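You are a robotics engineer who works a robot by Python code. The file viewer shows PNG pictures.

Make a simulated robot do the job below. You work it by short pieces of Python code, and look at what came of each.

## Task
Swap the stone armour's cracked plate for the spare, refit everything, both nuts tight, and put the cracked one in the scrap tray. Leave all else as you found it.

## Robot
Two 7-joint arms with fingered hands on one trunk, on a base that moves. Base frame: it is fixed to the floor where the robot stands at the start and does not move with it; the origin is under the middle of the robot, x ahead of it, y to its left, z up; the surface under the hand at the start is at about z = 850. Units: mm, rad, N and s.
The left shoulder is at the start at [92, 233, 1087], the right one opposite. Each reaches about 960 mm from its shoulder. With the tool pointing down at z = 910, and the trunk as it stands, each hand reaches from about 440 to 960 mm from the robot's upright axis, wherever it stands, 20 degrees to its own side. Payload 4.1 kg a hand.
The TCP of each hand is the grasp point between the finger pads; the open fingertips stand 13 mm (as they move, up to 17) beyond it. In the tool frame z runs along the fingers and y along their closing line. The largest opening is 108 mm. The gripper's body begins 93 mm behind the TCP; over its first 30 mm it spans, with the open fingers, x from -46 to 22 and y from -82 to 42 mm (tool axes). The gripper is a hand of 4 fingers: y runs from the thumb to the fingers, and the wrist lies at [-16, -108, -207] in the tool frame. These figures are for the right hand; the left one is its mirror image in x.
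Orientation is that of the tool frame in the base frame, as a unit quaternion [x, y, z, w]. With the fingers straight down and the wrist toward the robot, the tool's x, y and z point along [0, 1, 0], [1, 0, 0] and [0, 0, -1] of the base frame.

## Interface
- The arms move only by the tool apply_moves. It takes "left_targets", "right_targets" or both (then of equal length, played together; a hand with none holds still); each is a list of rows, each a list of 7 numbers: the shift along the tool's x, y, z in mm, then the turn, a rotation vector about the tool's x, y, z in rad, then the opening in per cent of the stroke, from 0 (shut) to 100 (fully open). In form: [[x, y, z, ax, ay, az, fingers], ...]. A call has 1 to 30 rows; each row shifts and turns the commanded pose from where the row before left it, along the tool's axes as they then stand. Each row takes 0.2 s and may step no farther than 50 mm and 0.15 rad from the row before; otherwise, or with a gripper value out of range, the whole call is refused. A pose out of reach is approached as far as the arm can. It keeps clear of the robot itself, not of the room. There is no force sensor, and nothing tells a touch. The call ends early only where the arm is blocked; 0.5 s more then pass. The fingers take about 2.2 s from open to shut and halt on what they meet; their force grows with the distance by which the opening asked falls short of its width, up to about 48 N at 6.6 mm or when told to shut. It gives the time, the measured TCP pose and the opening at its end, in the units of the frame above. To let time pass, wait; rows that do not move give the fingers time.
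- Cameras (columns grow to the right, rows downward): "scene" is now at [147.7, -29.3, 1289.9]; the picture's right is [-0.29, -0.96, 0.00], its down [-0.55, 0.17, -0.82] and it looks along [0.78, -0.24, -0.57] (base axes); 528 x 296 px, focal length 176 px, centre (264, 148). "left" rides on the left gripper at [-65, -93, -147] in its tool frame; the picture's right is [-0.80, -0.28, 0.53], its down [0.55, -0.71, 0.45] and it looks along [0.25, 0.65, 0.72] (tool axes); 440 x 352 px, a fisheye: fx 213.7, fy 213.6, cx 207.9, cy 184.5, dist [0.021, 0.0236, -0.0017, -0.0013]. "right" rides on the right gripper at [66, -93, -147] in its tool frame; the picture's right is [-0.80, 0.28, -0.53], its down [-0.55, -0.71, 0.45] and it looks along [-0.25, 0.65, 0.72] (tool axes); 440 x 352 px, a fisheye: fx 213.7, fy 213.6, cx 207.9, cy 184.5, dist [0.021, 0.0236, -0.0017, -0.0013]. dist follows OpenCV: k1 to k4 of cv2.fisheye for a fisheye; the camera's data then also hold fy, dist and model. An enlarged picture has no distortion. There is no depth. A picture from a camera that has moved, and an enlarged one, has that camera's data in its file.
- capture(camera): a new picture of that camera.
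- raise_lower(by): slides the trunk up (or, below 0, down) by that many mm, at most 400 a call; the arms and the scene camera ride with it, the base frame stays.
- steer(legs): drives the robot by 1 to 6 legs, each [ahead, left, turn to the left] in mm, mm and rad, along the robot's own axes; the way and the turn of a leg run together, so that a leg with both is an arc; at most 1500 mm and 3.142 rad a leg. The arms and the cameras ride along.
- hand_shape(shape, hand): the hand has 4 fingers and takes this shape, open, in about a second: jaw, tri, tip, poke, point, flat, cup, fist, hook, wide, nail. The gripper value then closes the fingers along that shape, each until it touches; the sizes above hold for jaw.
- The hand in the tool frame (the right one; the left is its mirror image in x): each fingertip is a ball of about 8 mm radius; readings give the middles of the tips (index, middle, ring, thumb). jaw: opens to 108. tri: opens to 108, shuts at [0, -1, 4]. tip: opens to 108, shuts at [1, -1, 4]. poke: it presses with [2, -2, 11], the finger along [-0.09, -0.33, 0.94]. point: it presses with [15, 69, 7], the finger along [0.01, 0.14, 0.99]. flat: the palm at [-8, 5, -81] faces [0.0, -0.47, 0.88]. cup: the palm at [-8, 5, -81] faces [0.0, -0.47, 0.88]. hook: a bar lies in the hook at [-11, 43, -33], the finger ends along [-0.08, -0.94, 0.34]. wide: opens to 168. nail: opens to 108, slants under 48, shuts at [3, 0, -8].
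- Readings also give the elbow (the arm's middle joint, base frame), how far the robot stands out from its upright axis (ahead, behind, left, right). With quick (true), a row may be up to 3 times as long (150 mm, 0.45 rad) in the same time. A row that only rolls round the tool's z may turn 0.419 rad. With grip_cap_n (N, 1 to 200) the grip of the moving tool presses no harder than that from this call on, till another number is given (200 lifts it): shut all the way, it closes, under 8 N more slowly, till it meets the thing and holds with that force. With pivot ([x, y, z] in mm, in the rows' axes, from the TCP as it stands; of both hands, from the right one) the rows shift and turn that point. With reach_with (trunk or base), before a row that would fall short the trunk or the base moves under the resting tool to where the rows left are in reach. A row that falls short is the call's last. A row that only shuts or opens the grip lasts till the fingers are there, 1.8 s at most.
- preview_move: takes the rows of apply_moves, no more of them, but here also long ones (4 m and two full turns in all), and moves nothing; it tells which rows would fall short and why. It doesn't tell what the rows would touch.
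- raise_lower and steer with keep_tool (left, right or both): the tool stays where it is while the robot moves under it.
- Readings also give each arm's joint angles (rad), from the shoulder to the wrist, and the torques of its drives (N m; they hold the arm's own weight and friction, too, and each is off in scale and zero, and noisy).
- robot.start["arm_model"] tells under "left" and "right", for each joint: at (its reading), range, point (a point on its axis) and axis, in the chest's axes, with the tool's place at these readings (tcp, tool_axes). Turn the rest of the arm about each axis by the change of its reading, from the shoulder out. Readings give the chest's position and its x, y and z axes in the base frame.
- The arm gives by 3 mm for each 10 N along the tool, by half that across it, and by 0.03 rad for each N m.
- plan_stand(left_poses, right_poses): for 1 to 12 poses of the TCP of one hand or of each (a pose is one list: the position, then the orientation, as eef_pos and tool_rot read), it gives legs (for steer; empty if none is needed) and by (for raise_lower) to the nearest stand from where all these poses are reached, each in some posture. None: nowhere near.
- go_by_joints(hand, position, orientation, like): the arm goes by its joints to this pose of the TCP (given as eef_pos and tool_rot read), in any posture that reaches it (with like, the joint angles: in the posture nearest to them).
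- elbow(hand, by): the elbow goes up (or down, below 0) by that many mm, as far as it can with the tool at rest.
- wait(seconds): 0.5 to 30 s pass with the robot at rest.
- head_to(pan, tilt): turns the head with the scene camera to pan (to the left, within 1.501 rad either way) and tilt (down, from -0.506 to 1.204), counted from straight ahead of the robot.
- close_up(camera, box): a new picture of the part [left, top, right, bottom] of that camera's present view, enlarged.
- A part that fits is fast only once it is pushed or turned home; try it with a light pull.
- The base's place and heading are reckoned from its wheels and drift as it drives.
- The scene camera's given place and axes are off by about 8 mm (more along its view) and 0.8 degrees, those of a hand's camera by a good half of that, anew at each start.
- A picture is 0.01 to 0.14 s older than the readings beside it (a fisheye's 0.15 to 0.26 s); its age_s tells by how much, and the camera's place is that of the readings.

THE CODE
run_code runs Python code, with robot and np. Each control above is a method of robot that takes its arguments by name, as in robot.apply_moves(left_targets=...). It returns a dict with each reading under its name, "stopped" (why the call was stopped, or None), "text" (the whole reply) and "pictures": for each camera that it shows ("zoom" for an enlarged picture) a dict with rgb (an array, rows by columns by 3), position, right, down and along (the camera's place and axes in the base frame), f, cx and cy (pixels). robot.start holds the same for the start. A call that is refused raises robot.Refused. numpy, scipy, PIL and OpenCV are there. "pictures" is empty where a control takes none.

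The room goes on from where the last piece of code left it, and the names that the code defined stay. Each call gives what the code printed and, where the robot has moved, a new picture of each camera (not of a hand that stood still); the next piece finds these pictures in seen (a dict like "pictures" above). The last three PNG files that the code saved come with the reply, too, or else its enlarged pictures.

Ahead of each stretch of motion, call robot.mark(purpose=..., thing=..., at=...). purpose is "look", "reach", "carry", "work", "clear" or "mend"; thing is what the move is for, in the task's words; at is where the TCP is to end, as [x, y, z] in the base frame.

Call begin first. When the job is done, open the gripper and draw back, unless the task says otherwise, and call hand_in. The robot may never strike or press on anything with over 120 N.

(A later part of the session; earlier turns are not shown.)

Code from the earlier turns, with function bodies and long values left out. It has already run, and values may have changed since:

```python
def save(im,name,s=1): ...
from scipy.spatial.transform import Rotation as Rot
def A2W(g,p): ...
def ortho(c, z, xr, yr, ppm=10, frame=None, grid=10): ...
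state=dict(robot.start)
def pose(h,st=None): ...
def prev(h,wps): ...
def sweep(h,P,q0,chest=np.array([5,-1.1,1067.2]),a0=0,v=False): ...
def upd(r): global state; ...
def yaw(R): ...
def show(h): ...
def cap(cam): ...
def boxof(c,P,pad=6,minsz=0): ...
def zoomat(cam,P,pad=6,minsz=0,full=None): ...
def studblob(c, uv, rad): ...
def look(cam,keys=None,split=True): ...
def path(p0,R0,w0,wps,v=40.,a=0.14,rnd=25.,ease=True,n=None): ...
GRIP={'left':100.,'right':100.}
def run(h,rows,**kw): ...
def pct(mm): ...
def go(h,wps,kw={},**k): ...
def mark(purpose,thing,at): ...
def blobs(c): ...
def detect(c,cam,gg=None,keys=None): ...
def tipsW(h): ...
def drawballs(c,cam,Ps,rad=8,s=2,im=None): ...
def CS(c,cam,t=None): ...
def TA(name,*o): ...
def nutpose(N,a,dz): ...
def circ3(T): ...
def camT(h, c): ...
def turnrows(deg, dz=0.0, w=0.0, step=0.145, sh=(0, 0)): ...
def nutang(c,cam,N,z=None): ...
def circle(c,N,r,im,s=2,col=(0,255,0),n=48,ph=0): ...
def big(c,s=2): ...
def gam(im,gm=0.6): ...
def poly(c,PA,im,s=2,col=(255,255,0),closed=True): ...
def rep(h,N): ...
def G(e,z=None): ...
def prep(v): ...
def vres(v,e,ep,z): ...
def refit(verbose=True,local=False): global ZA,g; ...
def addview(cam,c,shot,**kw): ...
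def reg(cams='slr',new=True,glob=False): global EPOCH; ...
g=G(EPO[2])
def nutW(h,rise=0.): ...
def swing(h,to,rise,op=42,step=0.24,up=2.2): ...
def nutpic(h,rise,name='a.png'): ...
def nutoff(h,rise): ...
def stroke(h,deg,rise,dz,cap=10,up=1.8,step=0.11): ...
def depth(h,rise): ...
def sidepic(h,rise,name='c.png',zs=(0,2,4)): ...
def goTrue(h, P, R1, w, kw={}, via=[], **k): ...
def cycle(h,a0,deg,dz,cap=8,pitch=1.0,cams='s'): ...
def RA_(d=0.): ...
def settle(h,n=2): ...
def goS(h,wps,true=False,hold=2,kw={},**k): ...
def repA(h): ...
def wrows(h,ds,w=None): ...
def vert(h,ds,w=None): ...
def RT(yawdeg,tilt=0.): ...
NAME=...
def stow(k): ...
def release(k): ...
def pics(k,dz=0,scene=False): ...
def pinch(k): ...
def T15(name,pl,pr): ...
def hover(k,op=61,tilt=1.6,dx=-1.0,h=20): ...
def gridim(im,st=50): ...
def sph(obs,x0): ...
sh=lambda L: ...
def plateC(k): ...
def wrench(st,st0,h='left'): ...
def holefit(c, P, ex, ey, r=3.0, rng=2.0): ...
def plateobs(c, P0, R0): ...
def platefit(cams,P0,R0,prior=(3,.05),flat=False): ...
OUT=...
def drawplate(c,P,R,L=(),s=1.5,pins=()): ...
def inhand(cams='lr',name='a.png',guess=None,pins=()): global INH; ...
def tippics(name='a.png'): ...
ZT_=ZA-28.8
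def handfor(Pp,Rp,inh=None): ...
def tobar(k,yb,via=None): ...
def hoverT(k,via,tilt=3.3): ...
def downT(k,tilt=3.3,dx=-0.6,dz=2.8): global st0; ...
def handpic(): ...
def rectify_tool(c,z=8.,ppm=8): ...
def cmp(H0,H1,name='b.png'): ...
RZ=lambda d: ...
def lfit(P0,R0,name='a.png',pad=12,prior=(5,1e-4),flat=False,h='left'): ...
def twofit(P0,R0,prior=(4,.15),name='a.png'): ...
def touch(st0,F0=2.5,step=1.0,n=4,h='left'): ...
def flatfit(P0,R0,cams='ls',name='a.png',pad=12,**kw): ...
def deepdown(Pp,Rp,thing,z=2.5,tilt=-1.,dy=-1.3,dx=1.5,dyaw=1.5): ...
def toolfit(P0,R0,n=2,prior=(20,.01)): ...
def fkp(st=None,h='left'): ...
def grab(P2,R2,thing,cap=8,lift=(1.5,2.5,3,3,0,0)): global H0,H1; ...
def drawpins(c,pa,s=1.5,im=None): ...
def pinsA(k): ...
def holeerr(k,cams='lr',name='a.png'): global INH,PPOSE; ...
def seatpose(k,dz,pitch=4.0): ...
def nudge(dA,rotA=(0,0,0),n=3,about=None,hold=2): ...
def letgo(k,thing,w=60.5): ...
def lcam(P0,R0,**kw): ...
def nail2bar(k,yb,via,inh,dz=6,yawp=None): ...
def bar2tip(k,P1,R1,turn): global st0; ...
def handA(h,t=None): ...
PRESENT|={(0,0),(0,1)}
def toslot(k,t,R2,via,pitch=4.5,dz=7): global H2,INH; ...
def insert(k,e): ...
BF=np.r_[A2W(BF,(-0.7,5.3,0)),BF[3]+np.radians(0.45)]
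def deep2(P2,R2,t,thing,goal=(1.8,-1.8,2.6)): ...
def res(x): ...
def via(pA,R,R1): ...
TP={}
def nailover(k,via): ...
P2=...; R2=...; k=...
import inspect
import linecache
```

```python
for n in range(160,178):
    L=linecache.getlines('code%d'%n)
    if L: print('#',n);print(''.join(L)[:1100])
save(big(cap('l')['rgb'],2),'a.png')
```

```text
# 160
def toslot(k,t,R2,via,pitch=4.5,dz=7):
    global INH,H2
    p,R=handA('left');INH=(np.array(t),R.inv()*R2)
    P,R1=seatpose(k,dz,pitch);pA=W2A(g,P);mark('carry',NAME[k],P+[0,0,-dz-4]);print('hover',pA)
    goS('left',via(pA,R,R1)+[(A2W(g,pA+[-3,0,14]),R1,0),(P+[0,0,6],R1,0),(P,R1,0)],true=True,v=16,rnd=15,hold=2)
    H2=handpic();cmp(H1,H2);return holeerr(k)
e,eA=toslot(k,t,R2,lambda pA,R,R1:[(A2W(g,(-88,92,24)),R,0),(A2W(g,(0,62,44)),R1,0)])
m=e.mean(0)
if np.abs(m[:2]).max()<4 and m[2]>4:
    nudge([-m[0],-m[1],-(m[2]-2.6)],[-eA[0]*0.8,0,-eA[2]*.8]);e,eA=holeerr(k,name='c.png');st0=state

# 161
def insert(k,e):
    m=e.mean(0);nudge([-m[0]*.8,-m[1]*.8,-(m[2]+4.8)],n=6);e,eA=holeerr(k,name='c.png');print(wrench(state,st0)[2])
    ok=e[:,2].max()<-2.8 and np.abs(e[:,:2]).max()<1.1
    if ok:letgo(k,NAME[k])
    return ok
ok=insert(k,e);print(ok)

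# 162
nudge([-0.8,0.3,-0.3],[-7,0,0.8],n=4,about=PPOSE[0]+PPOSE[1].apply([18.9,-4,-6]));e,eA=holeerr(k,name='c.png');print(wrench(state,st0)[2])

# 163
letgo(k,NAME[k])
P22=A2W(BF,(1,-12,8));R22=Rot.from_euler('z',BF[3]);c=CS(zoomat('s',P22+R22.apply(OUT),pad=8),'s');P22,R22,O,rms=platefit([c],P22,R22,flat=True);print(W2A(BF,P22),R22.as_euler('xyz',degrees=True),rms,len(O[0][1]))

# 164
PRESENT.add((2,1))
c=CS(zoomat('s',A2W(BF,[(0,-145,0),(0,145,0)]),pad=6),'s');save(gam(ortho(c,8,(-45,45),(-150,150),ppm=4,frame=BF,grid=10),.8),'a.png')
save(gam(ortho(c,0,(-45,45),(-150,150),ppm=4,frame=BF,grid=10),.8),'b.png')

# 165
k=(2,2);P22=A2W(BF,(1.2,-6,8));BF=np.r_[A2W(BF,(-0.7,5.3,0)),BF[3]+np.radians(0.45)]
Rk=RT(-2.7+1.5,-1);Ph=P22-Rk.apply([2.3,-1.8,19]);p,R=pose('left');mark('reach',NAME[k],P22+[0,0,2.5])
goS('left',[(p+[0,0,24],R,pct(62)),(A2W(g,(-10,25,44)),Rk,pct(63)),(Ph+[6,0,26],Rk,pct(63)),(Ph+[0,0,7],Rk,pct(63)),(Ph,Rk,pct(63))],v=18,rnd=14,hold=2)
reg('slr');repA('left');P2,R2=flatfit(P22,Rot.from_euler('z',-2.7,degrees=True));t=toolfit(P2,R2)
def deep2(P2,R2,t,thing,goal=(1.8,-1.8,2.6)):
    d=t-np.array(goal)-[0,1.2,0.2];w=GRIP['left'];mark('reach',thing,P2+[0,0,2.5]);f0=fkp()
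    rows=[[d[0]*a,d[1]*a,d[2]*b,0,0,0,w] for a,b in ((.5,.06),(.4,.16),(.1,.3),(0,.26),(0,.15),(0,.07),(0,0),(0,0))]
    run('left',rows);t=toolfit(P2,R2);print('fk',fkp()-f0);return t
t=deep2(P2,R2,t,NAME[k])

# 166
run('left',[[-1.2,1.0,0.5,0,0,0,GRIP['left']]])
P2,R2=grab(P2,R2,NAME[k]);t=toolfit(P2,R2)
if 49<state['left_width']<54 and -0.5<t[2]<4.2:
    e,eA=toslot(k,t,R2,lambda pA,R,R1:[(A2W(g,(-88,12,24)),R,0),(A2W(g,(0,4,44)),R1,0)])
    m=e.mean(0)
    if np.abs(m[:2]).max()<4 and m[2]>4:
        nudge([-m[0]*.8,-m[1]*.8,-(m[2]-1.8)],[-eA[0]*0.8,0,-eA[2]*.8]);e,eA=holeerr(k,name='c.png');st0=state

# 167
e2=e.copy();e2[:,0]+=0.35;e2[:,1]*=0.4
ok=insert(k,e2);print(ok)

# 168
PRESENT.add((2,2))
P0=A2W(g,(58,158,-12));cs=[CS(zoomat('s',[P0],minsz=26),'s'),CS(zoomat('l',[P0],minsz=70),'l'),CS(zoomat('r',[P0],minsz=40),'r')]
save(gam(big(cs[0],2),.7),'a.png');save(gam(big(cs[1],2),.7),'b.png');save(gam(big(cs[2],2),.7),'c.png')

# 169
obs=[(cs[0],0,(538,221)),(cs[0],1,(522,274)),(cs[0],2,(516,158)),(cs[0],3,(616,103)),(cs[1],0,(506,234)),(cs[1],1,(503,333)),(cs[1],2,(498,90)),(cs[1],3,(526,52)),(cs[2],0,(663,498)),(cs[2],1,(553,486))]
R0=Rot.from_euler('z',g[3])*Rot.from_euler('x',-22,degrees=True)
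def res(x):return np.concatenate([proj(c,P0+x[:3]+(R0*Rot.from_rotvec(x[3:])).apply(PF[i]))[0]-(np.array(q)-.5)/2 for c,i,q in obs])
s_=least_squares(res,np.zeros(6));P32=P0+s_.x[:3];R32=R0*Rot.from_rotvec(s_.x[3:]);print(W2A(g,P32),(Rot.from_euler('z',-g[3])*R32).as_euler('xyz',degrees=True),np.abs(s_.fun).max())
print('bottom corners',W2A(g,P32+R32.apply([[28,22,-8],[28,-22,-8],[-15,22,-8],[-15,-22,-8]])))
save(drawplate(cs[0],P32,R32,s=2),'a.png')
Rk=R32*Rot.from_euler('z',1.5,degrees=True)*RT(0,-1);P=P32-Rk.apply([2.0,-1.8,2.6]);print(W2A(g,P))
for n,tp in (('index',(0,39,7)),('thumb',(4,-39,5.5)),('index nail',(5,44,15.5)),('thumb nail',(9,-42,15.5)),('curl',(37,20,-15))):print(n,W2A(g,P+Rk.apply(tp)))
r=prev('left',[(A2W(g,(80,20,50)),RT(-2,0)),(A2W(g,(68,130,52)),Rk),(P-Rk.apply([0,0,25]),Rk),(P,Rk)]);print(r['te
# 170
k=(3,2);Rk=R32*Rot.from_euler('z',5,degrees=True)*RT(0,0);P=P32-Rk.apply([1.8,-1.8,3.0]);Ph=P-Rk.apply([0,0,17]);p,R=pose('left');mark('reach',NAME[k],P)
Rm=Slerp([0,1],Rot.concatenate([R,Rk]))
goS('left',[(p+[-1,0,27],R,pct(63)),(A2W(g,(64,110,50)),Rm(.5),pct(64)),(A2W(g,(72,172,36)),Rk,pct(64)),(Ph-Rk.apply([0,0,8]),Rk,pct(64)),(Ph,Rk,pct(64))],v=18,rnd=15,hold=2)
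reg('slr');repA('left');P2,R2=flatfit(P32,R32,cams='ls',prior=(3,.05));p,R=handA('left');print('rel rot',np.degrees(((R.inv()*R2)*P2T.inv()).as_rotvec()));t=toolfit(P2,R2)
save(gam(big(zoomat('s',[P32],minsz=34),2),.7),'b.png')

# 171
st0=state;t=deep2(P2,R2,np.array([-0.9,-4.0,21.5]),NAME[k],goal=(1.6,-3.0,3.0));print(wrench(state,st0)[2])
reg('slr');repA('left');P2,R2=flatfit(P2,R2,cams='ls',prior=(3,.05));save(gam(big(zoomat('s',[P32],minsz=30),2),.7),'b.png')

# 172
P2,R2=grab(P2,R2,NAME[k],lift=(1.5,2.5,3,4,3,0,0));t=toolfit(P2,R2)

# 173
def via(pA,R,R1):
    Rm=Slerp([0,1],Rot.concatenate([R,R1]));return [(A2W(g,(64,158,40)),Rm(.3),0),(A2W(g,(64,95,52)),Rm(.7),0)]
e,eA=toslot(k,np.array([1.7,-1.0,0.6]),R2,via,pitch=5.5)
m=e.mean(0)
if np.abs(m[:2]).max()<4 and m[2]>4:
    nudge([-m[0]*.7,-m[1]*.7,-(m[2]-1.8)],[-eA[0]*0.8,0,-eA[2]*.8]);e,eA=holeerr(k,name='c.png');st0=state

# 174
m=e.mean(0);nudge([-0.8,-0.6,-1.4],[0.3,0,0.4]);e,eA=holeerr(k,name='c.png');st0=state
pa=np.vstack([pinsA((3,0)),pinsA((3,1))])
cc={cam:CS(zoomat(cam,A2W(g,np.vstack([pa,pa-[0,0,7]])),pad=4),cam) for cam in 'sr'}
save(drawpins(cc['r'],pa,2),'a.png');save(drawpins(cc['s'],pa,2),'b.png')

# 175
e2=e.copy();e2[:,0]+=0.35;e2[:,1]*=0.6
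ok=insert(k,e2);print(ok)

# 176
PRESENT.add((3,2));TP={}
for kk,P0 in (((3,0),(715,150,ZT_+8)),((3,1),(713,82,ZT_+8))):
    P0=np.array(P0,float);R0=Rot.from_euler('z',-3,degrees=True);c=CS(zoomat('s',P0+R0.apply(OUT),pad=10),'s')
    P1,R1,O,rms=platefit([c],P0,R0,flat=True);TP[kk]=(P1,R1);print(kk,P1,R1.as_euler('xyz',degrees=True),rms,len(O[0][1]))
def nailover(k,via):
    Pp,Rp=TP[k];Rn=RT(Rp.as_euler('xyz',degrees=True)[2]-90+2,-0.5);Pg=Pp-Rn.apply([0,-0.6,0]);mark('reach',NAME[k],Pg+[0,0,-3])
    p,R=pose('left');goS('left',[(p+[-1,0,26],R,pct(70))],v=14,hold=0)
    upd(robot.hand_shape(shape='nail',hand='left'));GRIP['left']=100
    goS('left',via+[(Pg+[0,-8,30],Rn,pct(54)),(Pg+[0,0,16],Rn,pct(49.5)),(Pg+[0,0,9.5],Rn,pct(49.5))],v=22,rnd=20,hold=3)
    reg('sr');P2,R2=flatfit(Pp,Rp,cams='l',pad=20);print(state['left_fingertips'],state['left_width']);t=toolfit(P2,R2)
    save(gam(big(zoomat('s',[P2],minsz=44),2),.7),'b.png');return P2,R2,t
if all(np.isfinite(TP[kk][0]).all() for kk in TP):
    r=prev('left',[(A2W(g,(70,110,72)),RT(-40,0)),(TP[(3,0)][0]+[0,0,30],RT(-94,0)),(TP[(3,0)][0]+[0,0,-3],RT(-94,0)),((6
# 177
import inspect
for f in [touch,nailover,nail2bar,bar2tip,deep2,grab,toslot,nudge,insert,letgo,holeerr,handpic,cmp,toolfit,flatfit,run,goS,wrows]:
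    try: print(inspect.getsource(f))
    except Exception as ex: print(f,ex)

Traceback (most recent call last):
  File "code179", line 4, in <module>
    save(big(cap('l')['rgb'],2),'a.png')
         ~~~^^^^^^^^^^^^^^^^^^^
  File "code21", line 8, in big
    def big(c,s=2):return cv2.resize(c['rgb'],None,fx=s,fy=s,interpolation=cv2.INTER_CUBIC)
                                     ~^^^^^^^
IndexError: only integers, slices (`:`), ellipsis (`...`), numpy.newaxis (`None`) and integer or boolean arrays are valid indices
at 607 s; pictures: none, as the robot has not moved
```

```python
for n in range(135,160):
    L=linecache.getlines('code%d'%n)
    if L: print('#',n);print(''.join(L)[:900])
save(big(cap('l'),2),'a.png');save(big(cap('s'),2),'b.png')
```

```text
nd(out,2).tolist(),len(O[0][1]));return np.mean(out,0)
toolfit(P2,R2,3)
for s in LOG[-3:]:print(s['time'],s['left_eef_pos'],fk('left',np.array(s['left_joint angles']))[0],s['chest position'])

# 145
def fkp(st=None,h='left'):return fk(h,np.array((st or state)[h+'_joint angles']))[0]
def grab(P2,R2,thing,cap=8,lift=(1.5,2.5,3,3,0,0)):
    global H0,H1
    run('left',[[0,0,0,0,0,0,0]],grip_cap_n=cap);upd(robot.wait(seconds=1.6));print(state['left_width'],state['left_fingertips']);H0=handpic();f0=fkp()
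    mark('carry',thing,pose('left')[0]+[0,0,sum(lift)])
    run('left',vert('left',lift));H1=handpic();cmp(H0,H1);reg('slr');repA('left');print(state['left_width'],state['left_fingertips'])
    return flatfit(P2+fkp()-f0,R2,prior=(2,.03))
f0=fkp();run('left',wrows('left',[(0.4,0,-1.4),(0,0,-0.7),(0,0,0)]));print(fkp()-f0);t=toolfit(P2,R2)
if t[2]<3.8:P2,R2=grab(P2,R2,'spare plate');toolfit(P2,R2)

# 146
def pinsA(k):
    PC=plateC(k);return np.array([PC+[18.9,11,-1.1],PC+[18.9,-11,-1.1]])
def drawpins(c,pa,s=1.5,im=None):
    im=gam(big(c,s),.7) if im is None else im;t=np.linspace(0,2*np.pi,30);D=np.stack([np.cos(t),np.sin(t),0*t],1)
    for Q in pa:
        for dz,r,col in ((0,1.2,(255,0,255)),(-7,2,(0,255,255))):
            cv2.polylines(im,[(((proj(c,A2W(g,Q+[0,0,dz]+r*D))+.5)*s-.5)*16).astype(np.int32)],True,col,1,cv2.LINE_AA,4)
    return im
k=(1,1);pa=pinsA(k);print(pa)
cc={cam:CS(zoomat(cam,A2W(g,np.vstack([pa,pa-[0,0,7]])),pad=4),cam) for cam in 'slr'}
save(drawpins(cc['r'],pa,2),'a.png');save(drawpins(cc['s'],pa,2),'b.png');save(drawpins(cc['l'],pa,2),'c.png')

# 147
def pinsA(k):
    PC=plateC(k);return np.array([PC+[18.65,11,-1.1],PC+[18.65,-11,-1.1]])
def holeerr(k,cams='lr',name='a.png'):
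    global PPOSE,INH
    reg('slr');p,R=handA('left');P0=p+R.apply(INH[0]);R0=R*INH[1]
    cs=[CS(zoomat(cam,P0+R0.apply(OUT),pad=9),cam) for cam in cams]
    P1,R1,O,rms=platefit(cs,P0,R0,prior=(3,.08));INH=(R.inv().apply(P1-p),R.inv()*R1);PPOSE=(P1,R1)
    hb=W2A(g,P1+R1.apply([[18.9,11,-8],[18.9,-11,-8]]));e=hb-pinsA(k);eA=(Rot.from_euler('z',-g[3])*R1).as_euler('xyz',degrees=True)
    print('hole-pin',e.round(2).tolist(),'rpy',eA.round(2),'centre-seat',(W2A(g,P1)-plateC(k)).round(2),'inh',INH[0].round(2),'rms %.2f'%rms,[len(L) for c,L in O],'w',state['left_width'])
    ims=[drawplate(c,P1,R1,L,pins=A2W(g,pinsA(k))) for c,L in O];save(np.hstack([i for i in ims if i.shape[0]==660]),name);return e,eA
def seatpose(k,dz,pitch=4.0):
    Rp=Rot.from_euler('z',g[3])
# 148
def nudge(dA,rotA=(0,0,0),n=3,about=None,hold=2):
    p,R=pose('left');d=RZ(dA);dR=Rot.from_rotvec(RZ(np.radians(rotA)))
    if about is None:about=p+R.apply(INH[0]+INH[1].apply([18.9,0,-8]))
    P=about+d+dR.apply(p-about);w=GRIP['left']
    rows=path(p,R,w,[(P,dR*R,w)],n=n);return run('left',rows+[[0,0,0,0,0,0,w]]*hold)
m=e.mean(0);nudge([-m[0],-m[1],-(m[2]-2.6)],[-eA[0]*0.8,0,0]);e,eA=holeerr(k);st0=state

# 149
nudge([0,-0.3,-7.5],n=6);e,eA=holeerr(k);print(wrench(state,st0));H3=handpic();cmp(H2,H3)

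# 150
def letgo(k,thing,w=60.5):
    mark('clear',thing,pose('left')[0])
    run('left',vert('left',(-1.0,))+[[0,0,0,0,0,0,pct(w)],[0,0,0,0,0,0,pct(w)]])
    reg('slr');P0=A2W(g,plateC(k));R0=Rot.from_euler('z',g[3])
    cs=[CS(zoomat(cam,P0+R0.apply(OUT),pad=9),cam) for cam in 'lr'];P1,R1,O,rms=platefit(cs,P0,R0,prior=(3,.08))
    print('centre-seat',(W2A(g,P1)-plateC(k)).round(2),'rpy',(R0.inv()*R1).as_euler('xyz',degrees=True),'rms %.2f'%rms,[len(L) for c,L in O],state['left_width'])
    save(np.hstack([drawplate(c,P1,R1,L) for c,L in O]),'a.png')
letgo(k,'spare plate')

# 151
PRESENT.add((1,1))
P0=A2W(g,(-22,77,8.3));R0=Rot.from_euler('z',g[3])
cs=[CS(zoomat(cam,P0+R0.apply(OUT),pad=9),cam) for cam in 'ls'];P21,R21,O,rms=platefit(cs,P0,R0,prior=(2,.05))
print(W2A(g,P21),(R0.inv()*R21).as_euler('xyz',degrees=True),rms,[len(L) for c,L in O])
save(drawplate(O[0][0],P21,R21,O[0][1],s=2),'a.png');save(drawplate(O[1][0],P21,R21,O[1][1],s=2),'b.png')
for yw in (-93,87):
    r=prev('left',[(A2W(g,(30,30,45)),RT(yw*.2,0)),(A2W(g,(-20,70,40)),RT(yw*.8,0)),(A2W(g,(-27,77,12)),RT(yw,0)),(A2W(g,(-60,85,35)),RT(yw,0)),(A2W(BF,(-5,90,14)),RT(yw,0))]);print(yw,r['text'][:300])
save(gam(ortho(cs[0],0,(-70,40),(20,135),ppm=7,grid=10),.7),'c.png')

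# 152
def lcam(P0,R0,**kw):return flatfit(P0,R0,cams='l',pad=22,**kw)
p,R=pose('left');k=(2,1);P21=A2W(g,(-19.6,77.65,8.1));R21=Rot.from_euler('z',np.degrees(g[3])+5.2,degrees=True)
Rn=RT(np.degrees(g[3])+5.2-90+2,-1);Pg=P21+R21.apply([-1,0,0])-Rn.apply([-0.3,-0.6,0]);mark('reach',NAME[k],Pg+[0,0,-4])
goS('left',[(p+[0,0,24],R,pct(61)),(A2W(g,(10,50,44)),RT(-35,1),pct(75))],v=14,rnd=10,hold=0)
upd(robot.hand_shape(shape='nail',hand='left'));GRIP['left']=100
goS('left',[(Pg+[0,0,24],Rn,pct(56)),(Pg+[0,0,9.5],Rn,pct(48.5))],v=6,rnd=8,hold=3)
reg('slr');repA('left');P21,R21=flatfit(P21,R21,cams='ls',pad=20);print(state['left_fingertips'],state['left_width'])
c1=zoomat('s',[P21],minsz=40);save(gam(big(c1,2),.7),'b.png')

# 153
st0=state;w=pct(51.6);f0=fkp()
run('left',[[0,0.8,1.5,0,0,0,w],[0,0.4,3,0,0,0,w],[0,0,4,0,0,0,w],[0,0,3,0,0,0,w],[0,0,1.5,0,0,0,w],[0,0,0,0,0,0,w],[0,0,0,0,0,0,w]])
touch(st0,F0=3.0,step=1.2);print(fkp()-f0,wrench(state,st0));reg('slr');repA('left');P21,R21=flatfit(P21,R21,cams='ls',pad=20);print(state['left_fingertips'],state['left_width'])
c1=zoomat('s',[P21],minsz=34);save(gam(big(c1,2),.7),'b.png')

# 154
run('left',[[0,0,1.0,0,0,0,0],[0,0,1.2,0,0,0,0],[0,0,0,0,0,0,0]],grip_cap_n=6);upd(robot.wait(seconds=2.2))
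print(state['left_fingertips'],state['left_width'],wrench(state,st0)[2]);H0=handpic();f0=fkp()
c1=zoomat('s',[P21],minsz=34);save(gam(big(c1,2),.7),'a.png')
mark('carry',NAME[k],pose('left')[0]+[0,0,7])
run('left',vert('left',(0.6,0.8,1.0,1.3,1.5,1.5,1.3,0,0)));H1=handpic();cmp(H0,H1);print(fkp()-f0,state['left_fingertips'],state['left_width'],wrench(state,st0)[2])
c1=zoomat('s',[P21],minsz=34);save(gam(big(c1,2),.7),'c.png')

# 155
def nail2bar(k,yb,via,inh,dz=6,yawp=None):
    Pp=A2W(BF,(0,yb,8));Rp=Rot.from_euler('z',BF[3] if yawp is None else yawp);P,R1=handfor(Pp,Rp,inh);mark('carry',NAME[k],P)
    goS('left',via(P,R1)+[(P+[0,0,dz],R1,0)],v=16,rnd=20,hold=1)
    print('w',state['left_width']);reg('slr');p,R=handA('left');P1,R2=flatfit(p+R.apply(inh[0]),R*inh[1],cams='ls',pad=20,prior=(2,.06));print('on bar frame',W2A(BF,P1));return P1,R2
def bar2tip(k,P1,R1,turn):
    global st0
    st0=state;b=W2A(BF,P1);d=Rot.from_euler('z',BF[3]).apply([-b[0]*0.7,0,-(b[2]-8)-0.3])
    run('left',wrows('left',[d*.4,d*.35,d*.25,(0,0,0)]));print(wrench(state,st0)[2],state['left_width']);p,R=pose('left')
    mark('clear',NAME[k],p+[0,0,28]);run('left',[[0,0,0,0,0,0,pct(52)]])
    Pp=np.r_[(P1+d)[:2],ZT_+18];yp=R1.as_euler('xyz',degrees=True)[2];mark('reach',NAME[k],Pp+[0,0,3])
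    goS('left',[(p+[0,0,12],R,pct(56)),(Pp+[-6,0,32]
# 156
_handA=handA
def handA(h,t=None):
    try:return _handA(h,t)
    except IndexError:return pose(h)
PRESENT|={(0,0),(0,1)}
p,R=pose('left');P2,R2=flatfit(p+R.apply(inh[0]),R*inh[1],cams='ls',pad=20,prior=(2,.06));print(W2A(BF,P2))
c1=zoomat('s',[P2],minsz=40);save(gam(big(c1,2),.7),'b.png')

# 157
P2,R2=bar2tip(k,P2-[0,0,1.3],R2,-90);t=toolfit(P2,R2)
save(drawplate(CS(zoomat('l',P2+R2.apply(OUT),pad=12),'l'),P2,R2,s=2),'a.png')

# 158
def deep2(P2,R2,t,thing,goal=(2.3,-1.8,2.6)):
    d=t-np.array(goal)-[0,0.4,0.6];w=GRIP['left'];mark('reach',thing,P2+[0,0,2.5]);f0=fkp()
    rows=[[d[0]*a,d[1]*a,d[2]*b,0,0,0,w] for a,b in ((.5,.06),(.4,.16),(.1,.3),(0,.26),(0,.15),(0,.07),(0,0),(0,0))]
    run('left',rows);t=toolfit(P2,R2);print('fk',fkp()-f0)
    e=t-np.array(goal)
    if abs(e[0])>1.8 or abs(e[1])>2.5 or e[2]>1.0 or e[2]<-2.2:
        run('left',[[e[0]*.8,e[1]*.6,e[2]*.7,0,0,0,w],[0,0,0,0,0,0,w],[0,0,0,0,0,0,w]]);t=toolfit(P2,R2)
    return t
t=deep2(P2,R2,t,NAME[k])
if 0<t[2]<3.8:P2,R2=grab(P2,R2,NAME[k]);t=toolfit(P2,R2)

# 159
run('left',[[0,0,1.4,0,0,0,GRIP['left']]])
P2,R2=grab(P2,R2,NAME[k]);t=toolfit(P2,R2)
at 607 s; pictures: a.png, b.png
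```

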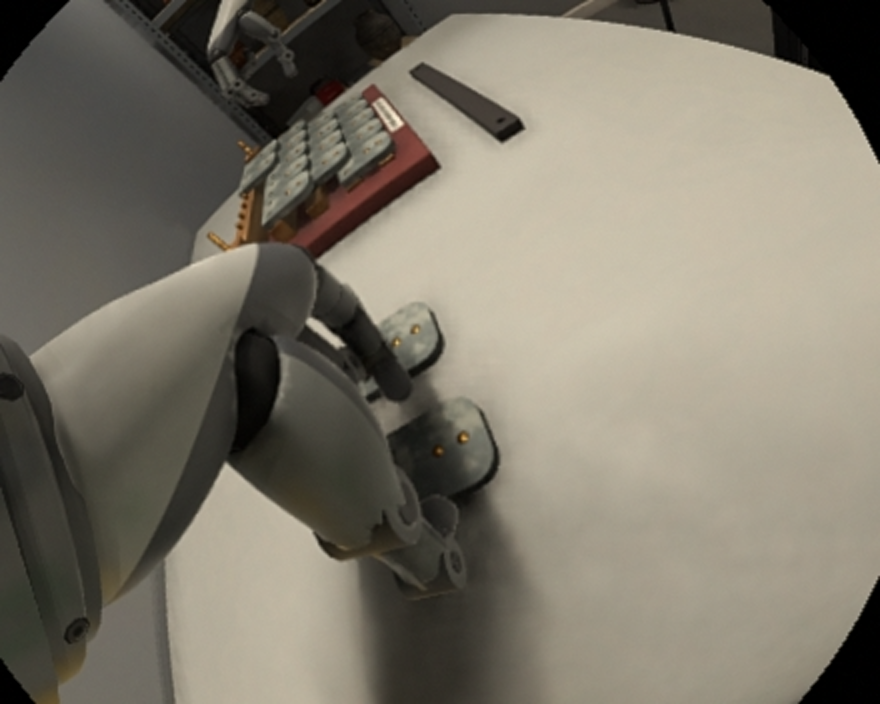

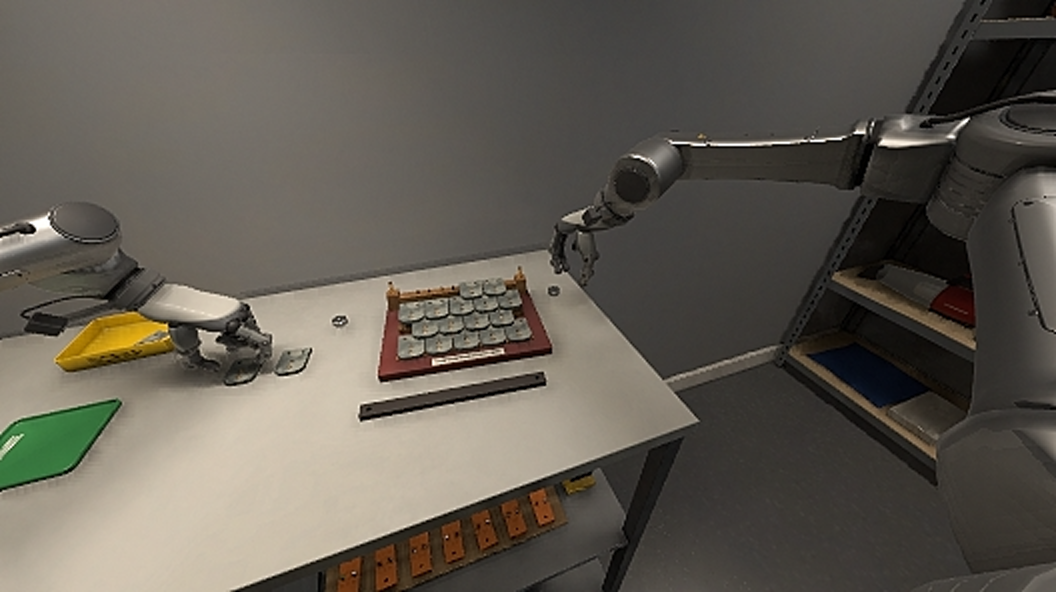

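```python
k=(3,0);mark('reach',NAME[k],[712.7,153.6,853.5])
st0=state;w=pct(52.0);f0=fkp()
run('left',[[0,0,2,0,0,0,w],[0,0,3.5,0,0,0,w],[0,0,3.5,0,0,0,w],[0,0,2.5,0,0,0,w],[0,0,1.3,0,0,0,w],[0,0,0,0,0,0,w],[0,0,0,0,0,0,w]])
touch(st0,F0=2.5,step=1.2);print(fkp()-f0,wrench(state,st0));reg('sr');P2,R2=flatfit(P2,Rot.from_euler('z',-2.5,degrees=True),cams='ls',pad=20);print(state['left_fingertips'],state['left_width'])
c1=zoomat('s',[P2],minsz=34);save(gam(big(c1,2),.7),'b.png')
```

```text
touch z [712.8 154.7 853. ] F [ 0.3 -0.1 -3.9]
[  0.86  -0.14 -15.48] [(-45, array([ 0.4,  0.3, -4.1]), 0.83), (-20, array([ 0.4,  0. , -4. ]), 0.93), (0, array([ 0.3, -0.1, -3.9]), 1.06), (20, array([ 0.3, -0.3, -3.8]), 1.21), (45, array([ 0.2, -0.5, -3.7]), 1.4)]
board [ 663.8  -207.47   -2.9 ] {'s': 32, 'r': 32}
plate [714.24 154.42 856.52] [ 0.    0.   -2.18] A [ 32.04 363.98 -20.84] tool [ 1.44  0.3  -3.52] rms 0.61 [2, 4]
[[0.4, 32.9, -5.6], [9.7, -3.8, -51.1], [27.3, -7.6, -59.4], [2.3, -34.4, -6.2]] 51.4
at 610 s; pictures: scene, left, a.png, b.png
```

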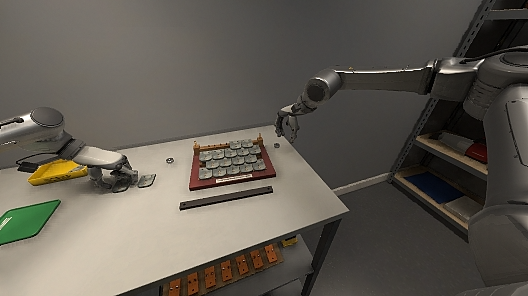

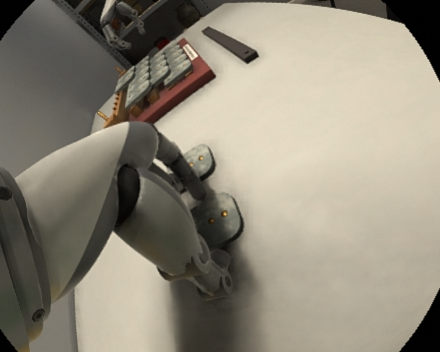

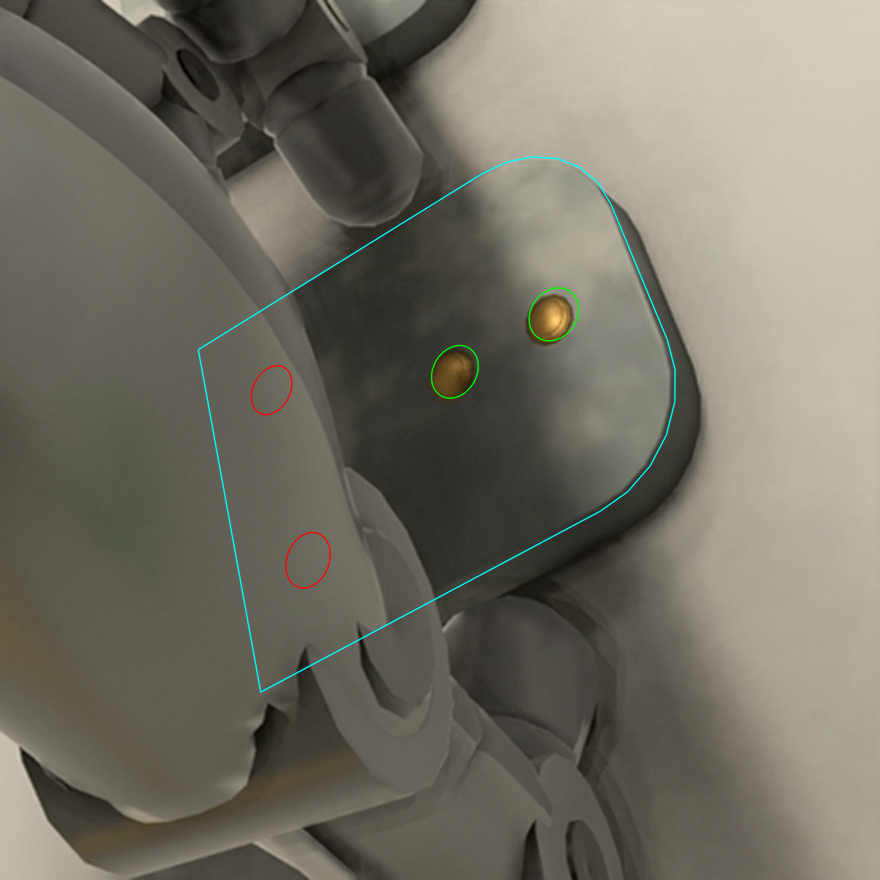

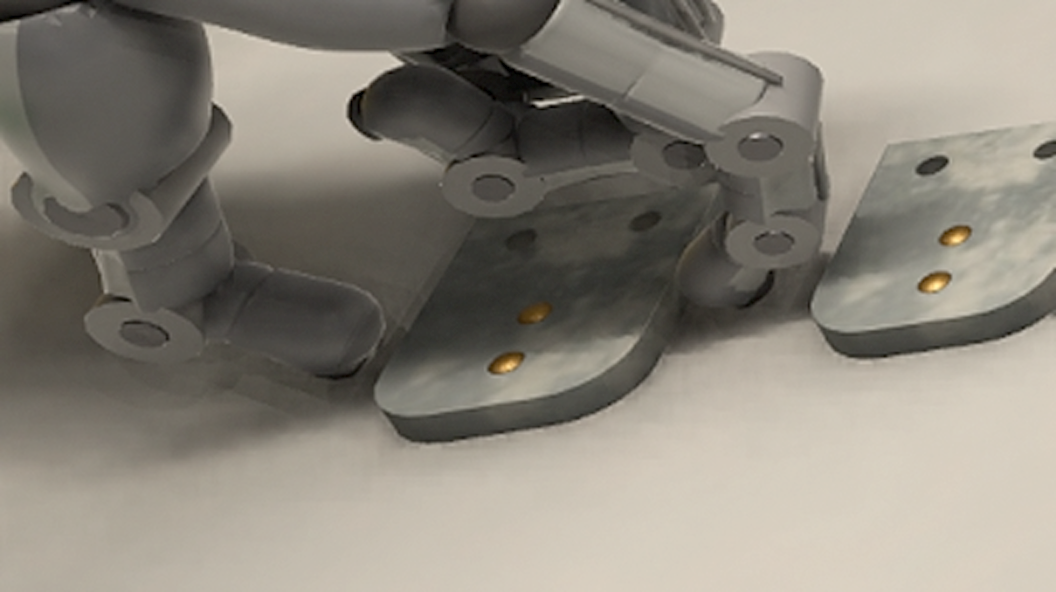

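```python
run('left',[[0,0,0.5,0,0,0,0],[0,0,0.7,0,0,0,0],[0,0,0,0,0,0,0]],grip_cap_n=6);upd(robot.wait(seconds=2.2))
print(state['left_fingertips'],state['left_width'],wrench(state,st0)[2]);H0=handpic();f0=fkp()
c1=zoomat('s',[P2],minsz=34);save(gam(big(c1,2),.7),'a.png')
mark('carry',NAME[k],pose('left')[0]+[0,0,8])
run('left',vert('left',(0.6,0.8,1.0,1.3,1.5,1.5,1.5,1.3,0,0)));H1=handpic();cmp(H0,H1);print(fkp()-f0,state['left_fingertips'],state['left_width'],wrench(state,st0)[2])
c1=zoomat('s',[P2],minsz=34);save(gam(big(c1,2),.7),'c.png')
```

```text
[[-1.2, 25.9, -8.1], [9.6, -3.4, -62.6], [26.9, -5.5, -71.1], [0.6, -30.6, -9.4]] 40.2 (0, array([-0.3, -0.3, -1.2]), 1.1)
[-0.87 -1.63  8.33] [[-1.0, 25.1, -7.9], [9.6, -3.4, -62.6], [26.9, -5.5, -71.1], [0.6, -29.1, -8.8]] 37.5 (0, array([-0.1, -0.1,  0.4]), 0.73)
at 616 s; pictures: scene, left, a.png, b.png, c.png
```

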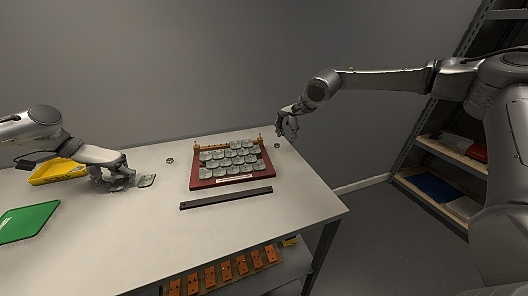

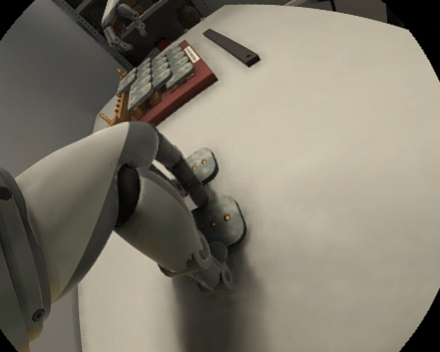

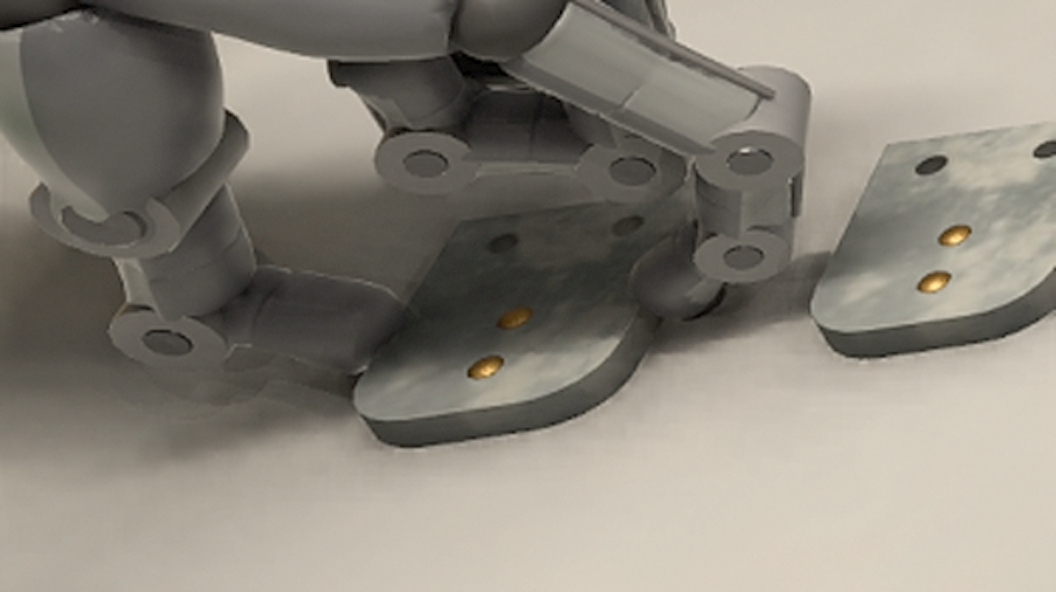

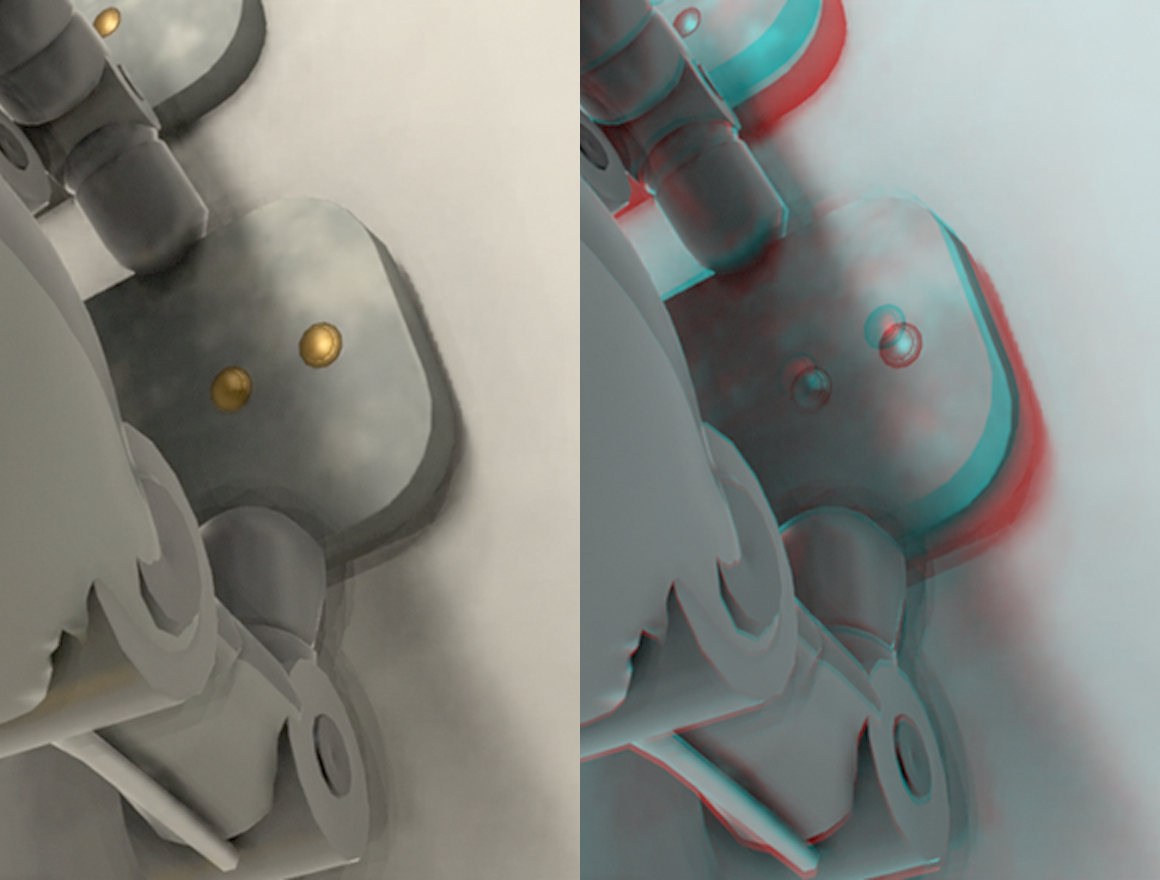

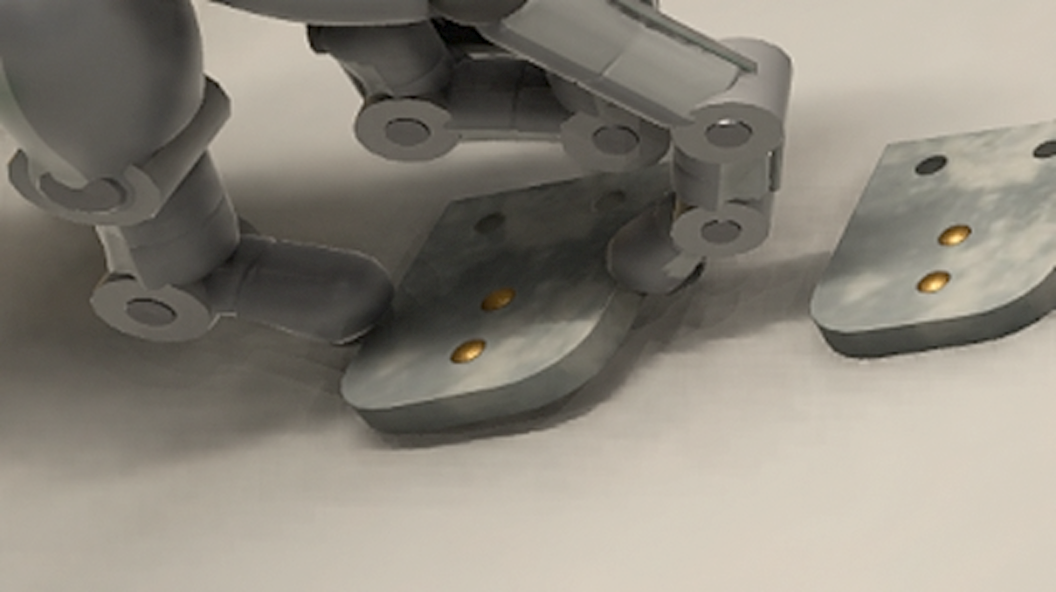

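```python
p,R=pose('left');P3,R3=flatfit(p+R.apply([0.5,-2,-2]),Rot.from_euler('xyz',[-6,0,-2],degrees=True),cams='ls',pad=20,prior=(6,.15))
print('bottom corners z-table',(P3+R3.apply([[28,22,-8],[28,-22,-8],[-20,22,-8],[-20,-22,-8]]))[:,2]-ZT_)
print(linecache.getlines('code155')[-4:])
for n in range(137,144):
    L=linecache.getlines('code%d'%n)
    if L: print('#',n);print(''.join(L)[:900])
```

```text
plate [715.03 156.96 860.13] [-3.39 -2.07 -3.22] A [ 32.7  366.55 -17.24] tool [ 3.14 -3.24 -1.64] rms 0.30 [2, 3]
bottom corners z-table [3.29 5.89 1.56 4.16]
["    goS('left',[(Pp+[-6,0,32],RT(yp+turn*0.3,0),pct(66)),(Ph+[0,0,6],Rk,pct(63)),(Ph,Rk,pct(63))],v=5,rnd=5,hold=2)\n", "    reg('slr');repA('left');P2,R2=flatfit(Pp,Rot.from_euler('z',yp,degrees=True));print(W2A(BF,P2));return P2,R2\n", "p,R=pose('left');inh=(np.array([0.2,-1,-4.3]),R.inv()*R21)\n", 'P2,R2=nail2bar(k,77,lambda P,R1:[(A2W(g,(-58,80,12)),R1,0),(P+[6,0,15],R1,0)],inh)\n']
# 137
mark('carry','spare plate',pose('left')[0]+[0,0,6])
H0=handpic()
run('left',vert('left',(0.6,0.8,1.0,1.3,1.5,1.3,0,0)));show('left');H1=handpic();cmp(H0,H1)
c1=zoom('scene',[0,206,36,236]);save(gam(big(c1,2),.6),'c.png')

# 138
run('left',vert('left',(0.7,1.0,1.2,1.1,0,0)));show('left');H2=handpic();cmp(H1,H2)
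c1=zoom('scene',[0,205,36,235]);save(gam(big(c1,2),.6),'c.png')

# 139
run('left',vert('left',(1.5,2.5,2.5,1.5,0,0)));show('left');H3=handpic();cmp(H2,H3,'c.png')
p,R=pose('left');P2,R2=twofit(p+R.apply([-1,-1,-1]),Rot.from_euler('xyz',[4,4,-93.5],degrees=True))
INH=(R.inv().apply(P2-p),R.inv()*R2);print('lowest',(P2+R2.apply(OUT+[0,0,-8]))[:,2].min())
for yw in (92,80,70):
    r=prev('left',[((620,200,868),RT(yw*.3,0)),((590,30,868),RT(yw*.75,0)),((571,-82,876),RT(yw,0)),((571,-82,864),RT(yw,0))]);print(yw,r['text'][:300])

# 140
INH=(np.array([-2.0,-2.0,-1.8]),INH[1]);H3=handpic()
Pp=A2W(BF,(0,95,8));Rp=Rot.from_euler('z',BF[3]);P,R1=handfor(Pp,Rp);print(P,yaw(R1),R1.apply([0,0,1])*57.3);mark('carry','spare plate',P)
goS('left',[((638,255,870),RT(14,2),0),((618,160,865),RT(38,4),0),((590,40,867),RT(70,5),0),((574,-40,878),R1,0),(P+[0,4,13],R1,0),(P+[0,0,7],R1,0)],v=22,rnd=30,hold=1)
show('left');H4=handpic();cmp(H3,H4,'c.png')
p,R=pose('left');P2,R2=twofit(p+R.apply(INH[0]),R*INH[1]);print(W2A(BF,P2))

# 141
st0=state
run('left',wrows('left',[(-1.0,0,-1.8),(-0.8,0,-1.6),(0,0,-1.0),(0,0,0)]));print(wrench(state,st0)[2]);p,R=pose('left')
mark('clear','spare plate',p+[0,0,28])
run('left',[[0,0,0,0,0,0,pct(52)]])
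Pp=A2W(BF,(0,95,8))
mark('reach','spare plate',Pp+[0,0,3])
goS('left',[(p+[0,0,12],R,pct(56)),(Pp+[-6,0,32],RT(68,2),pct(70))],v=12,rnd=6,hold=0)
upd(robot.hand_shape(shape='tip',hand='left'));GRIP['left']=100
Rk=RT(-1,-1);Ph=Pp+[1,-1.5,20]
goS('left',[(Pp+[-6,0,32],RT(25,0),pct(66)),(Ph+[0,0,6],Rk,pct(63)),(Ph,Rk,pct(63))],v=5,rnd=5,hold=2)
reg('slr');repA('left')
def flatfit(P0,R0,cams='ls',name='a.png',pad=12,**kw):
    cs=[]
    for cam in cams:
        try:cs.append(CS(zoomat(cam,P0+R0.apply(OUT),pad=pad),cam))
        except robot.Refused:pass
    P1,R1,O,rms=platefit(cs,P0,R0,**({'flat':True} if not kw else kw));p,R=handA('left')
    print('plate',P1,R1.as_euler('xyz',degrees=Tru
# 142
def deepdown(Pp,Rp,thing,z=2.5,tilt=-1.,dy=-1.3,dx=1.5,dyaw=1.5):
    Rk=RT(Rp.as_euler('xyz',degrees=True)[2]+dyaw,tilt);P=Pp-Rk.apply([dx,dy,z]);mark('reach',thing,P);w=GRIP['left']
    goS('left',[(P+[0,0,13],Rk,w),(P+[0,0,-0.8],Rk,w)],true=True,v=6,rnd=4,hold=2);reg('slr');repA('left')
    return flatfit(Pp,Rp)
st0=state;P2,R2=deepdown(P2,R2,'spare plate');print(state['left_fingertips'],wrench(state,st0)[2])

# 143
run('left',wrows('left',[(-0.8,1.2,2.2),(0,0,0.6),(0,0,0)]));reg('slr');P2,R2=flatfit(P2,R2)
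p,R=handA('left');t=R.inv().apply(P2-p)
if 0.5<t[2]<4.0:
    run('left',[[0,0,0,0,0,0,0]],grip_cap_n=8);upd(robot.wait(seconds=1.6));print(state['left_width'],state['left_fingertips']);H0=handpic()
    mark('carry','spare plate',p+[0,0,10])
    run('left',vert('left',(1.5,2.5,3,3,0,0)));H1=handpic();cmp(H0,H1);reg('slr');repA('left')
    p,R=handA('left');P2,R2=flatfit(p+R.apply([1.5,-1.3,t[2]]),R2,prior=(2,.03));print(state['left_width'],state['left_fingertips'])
at 616 s; pictures: a.png
```

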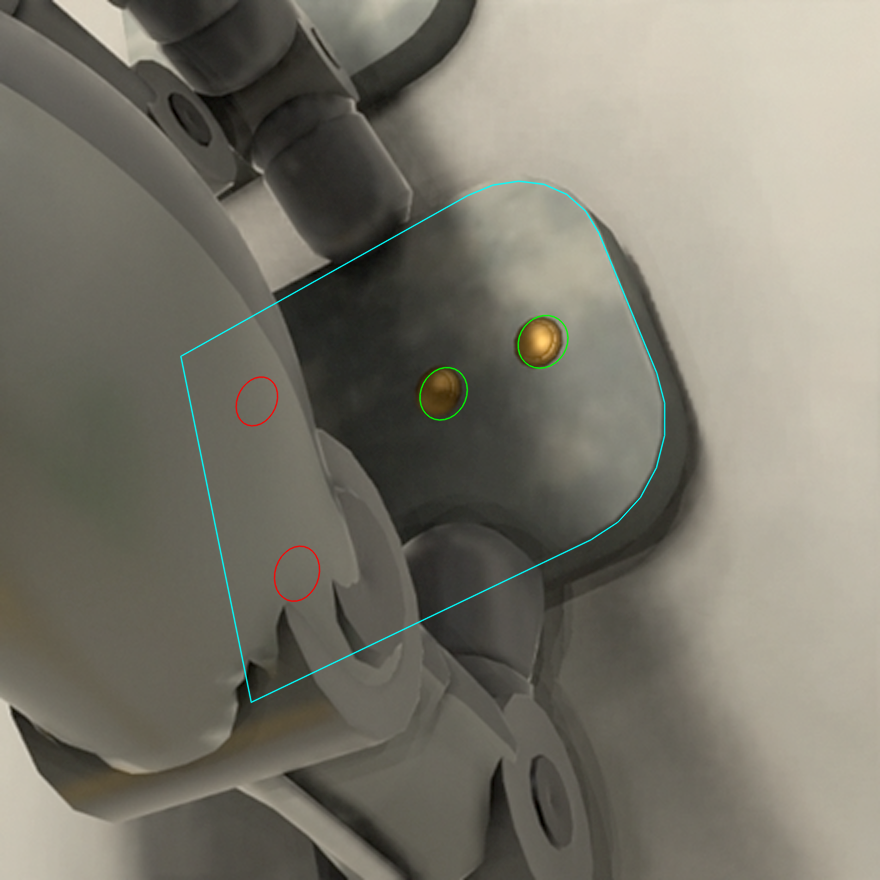

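```python
p,R=pose('left');inh=(np.array([2.6,-2.6,-1.8]),R.inv()*Rot.from_euler('xyz',[-3,-1.5,-3.2],degrees=True))
c=CS(zoomat('s',A2W(BF,[(0,-145,0),(0,145,0)]),pad=6),'s');save(gam(ortho(c,0,(-45,45),(-150,150),ppm=4,frame=BF,grid=10),.8),'b.png')
mark('carry',NAME[k],A2W(BF,(0,77,6)))
run('left',vert('left',(1.0,1.5,1.5,1.0,0)));H2=handpic();cmp(H1,H2,'c.png');print(state['left_width'])
```

```text
37.5
at 617 s; pictures: scene, left, b.png, c.png
```

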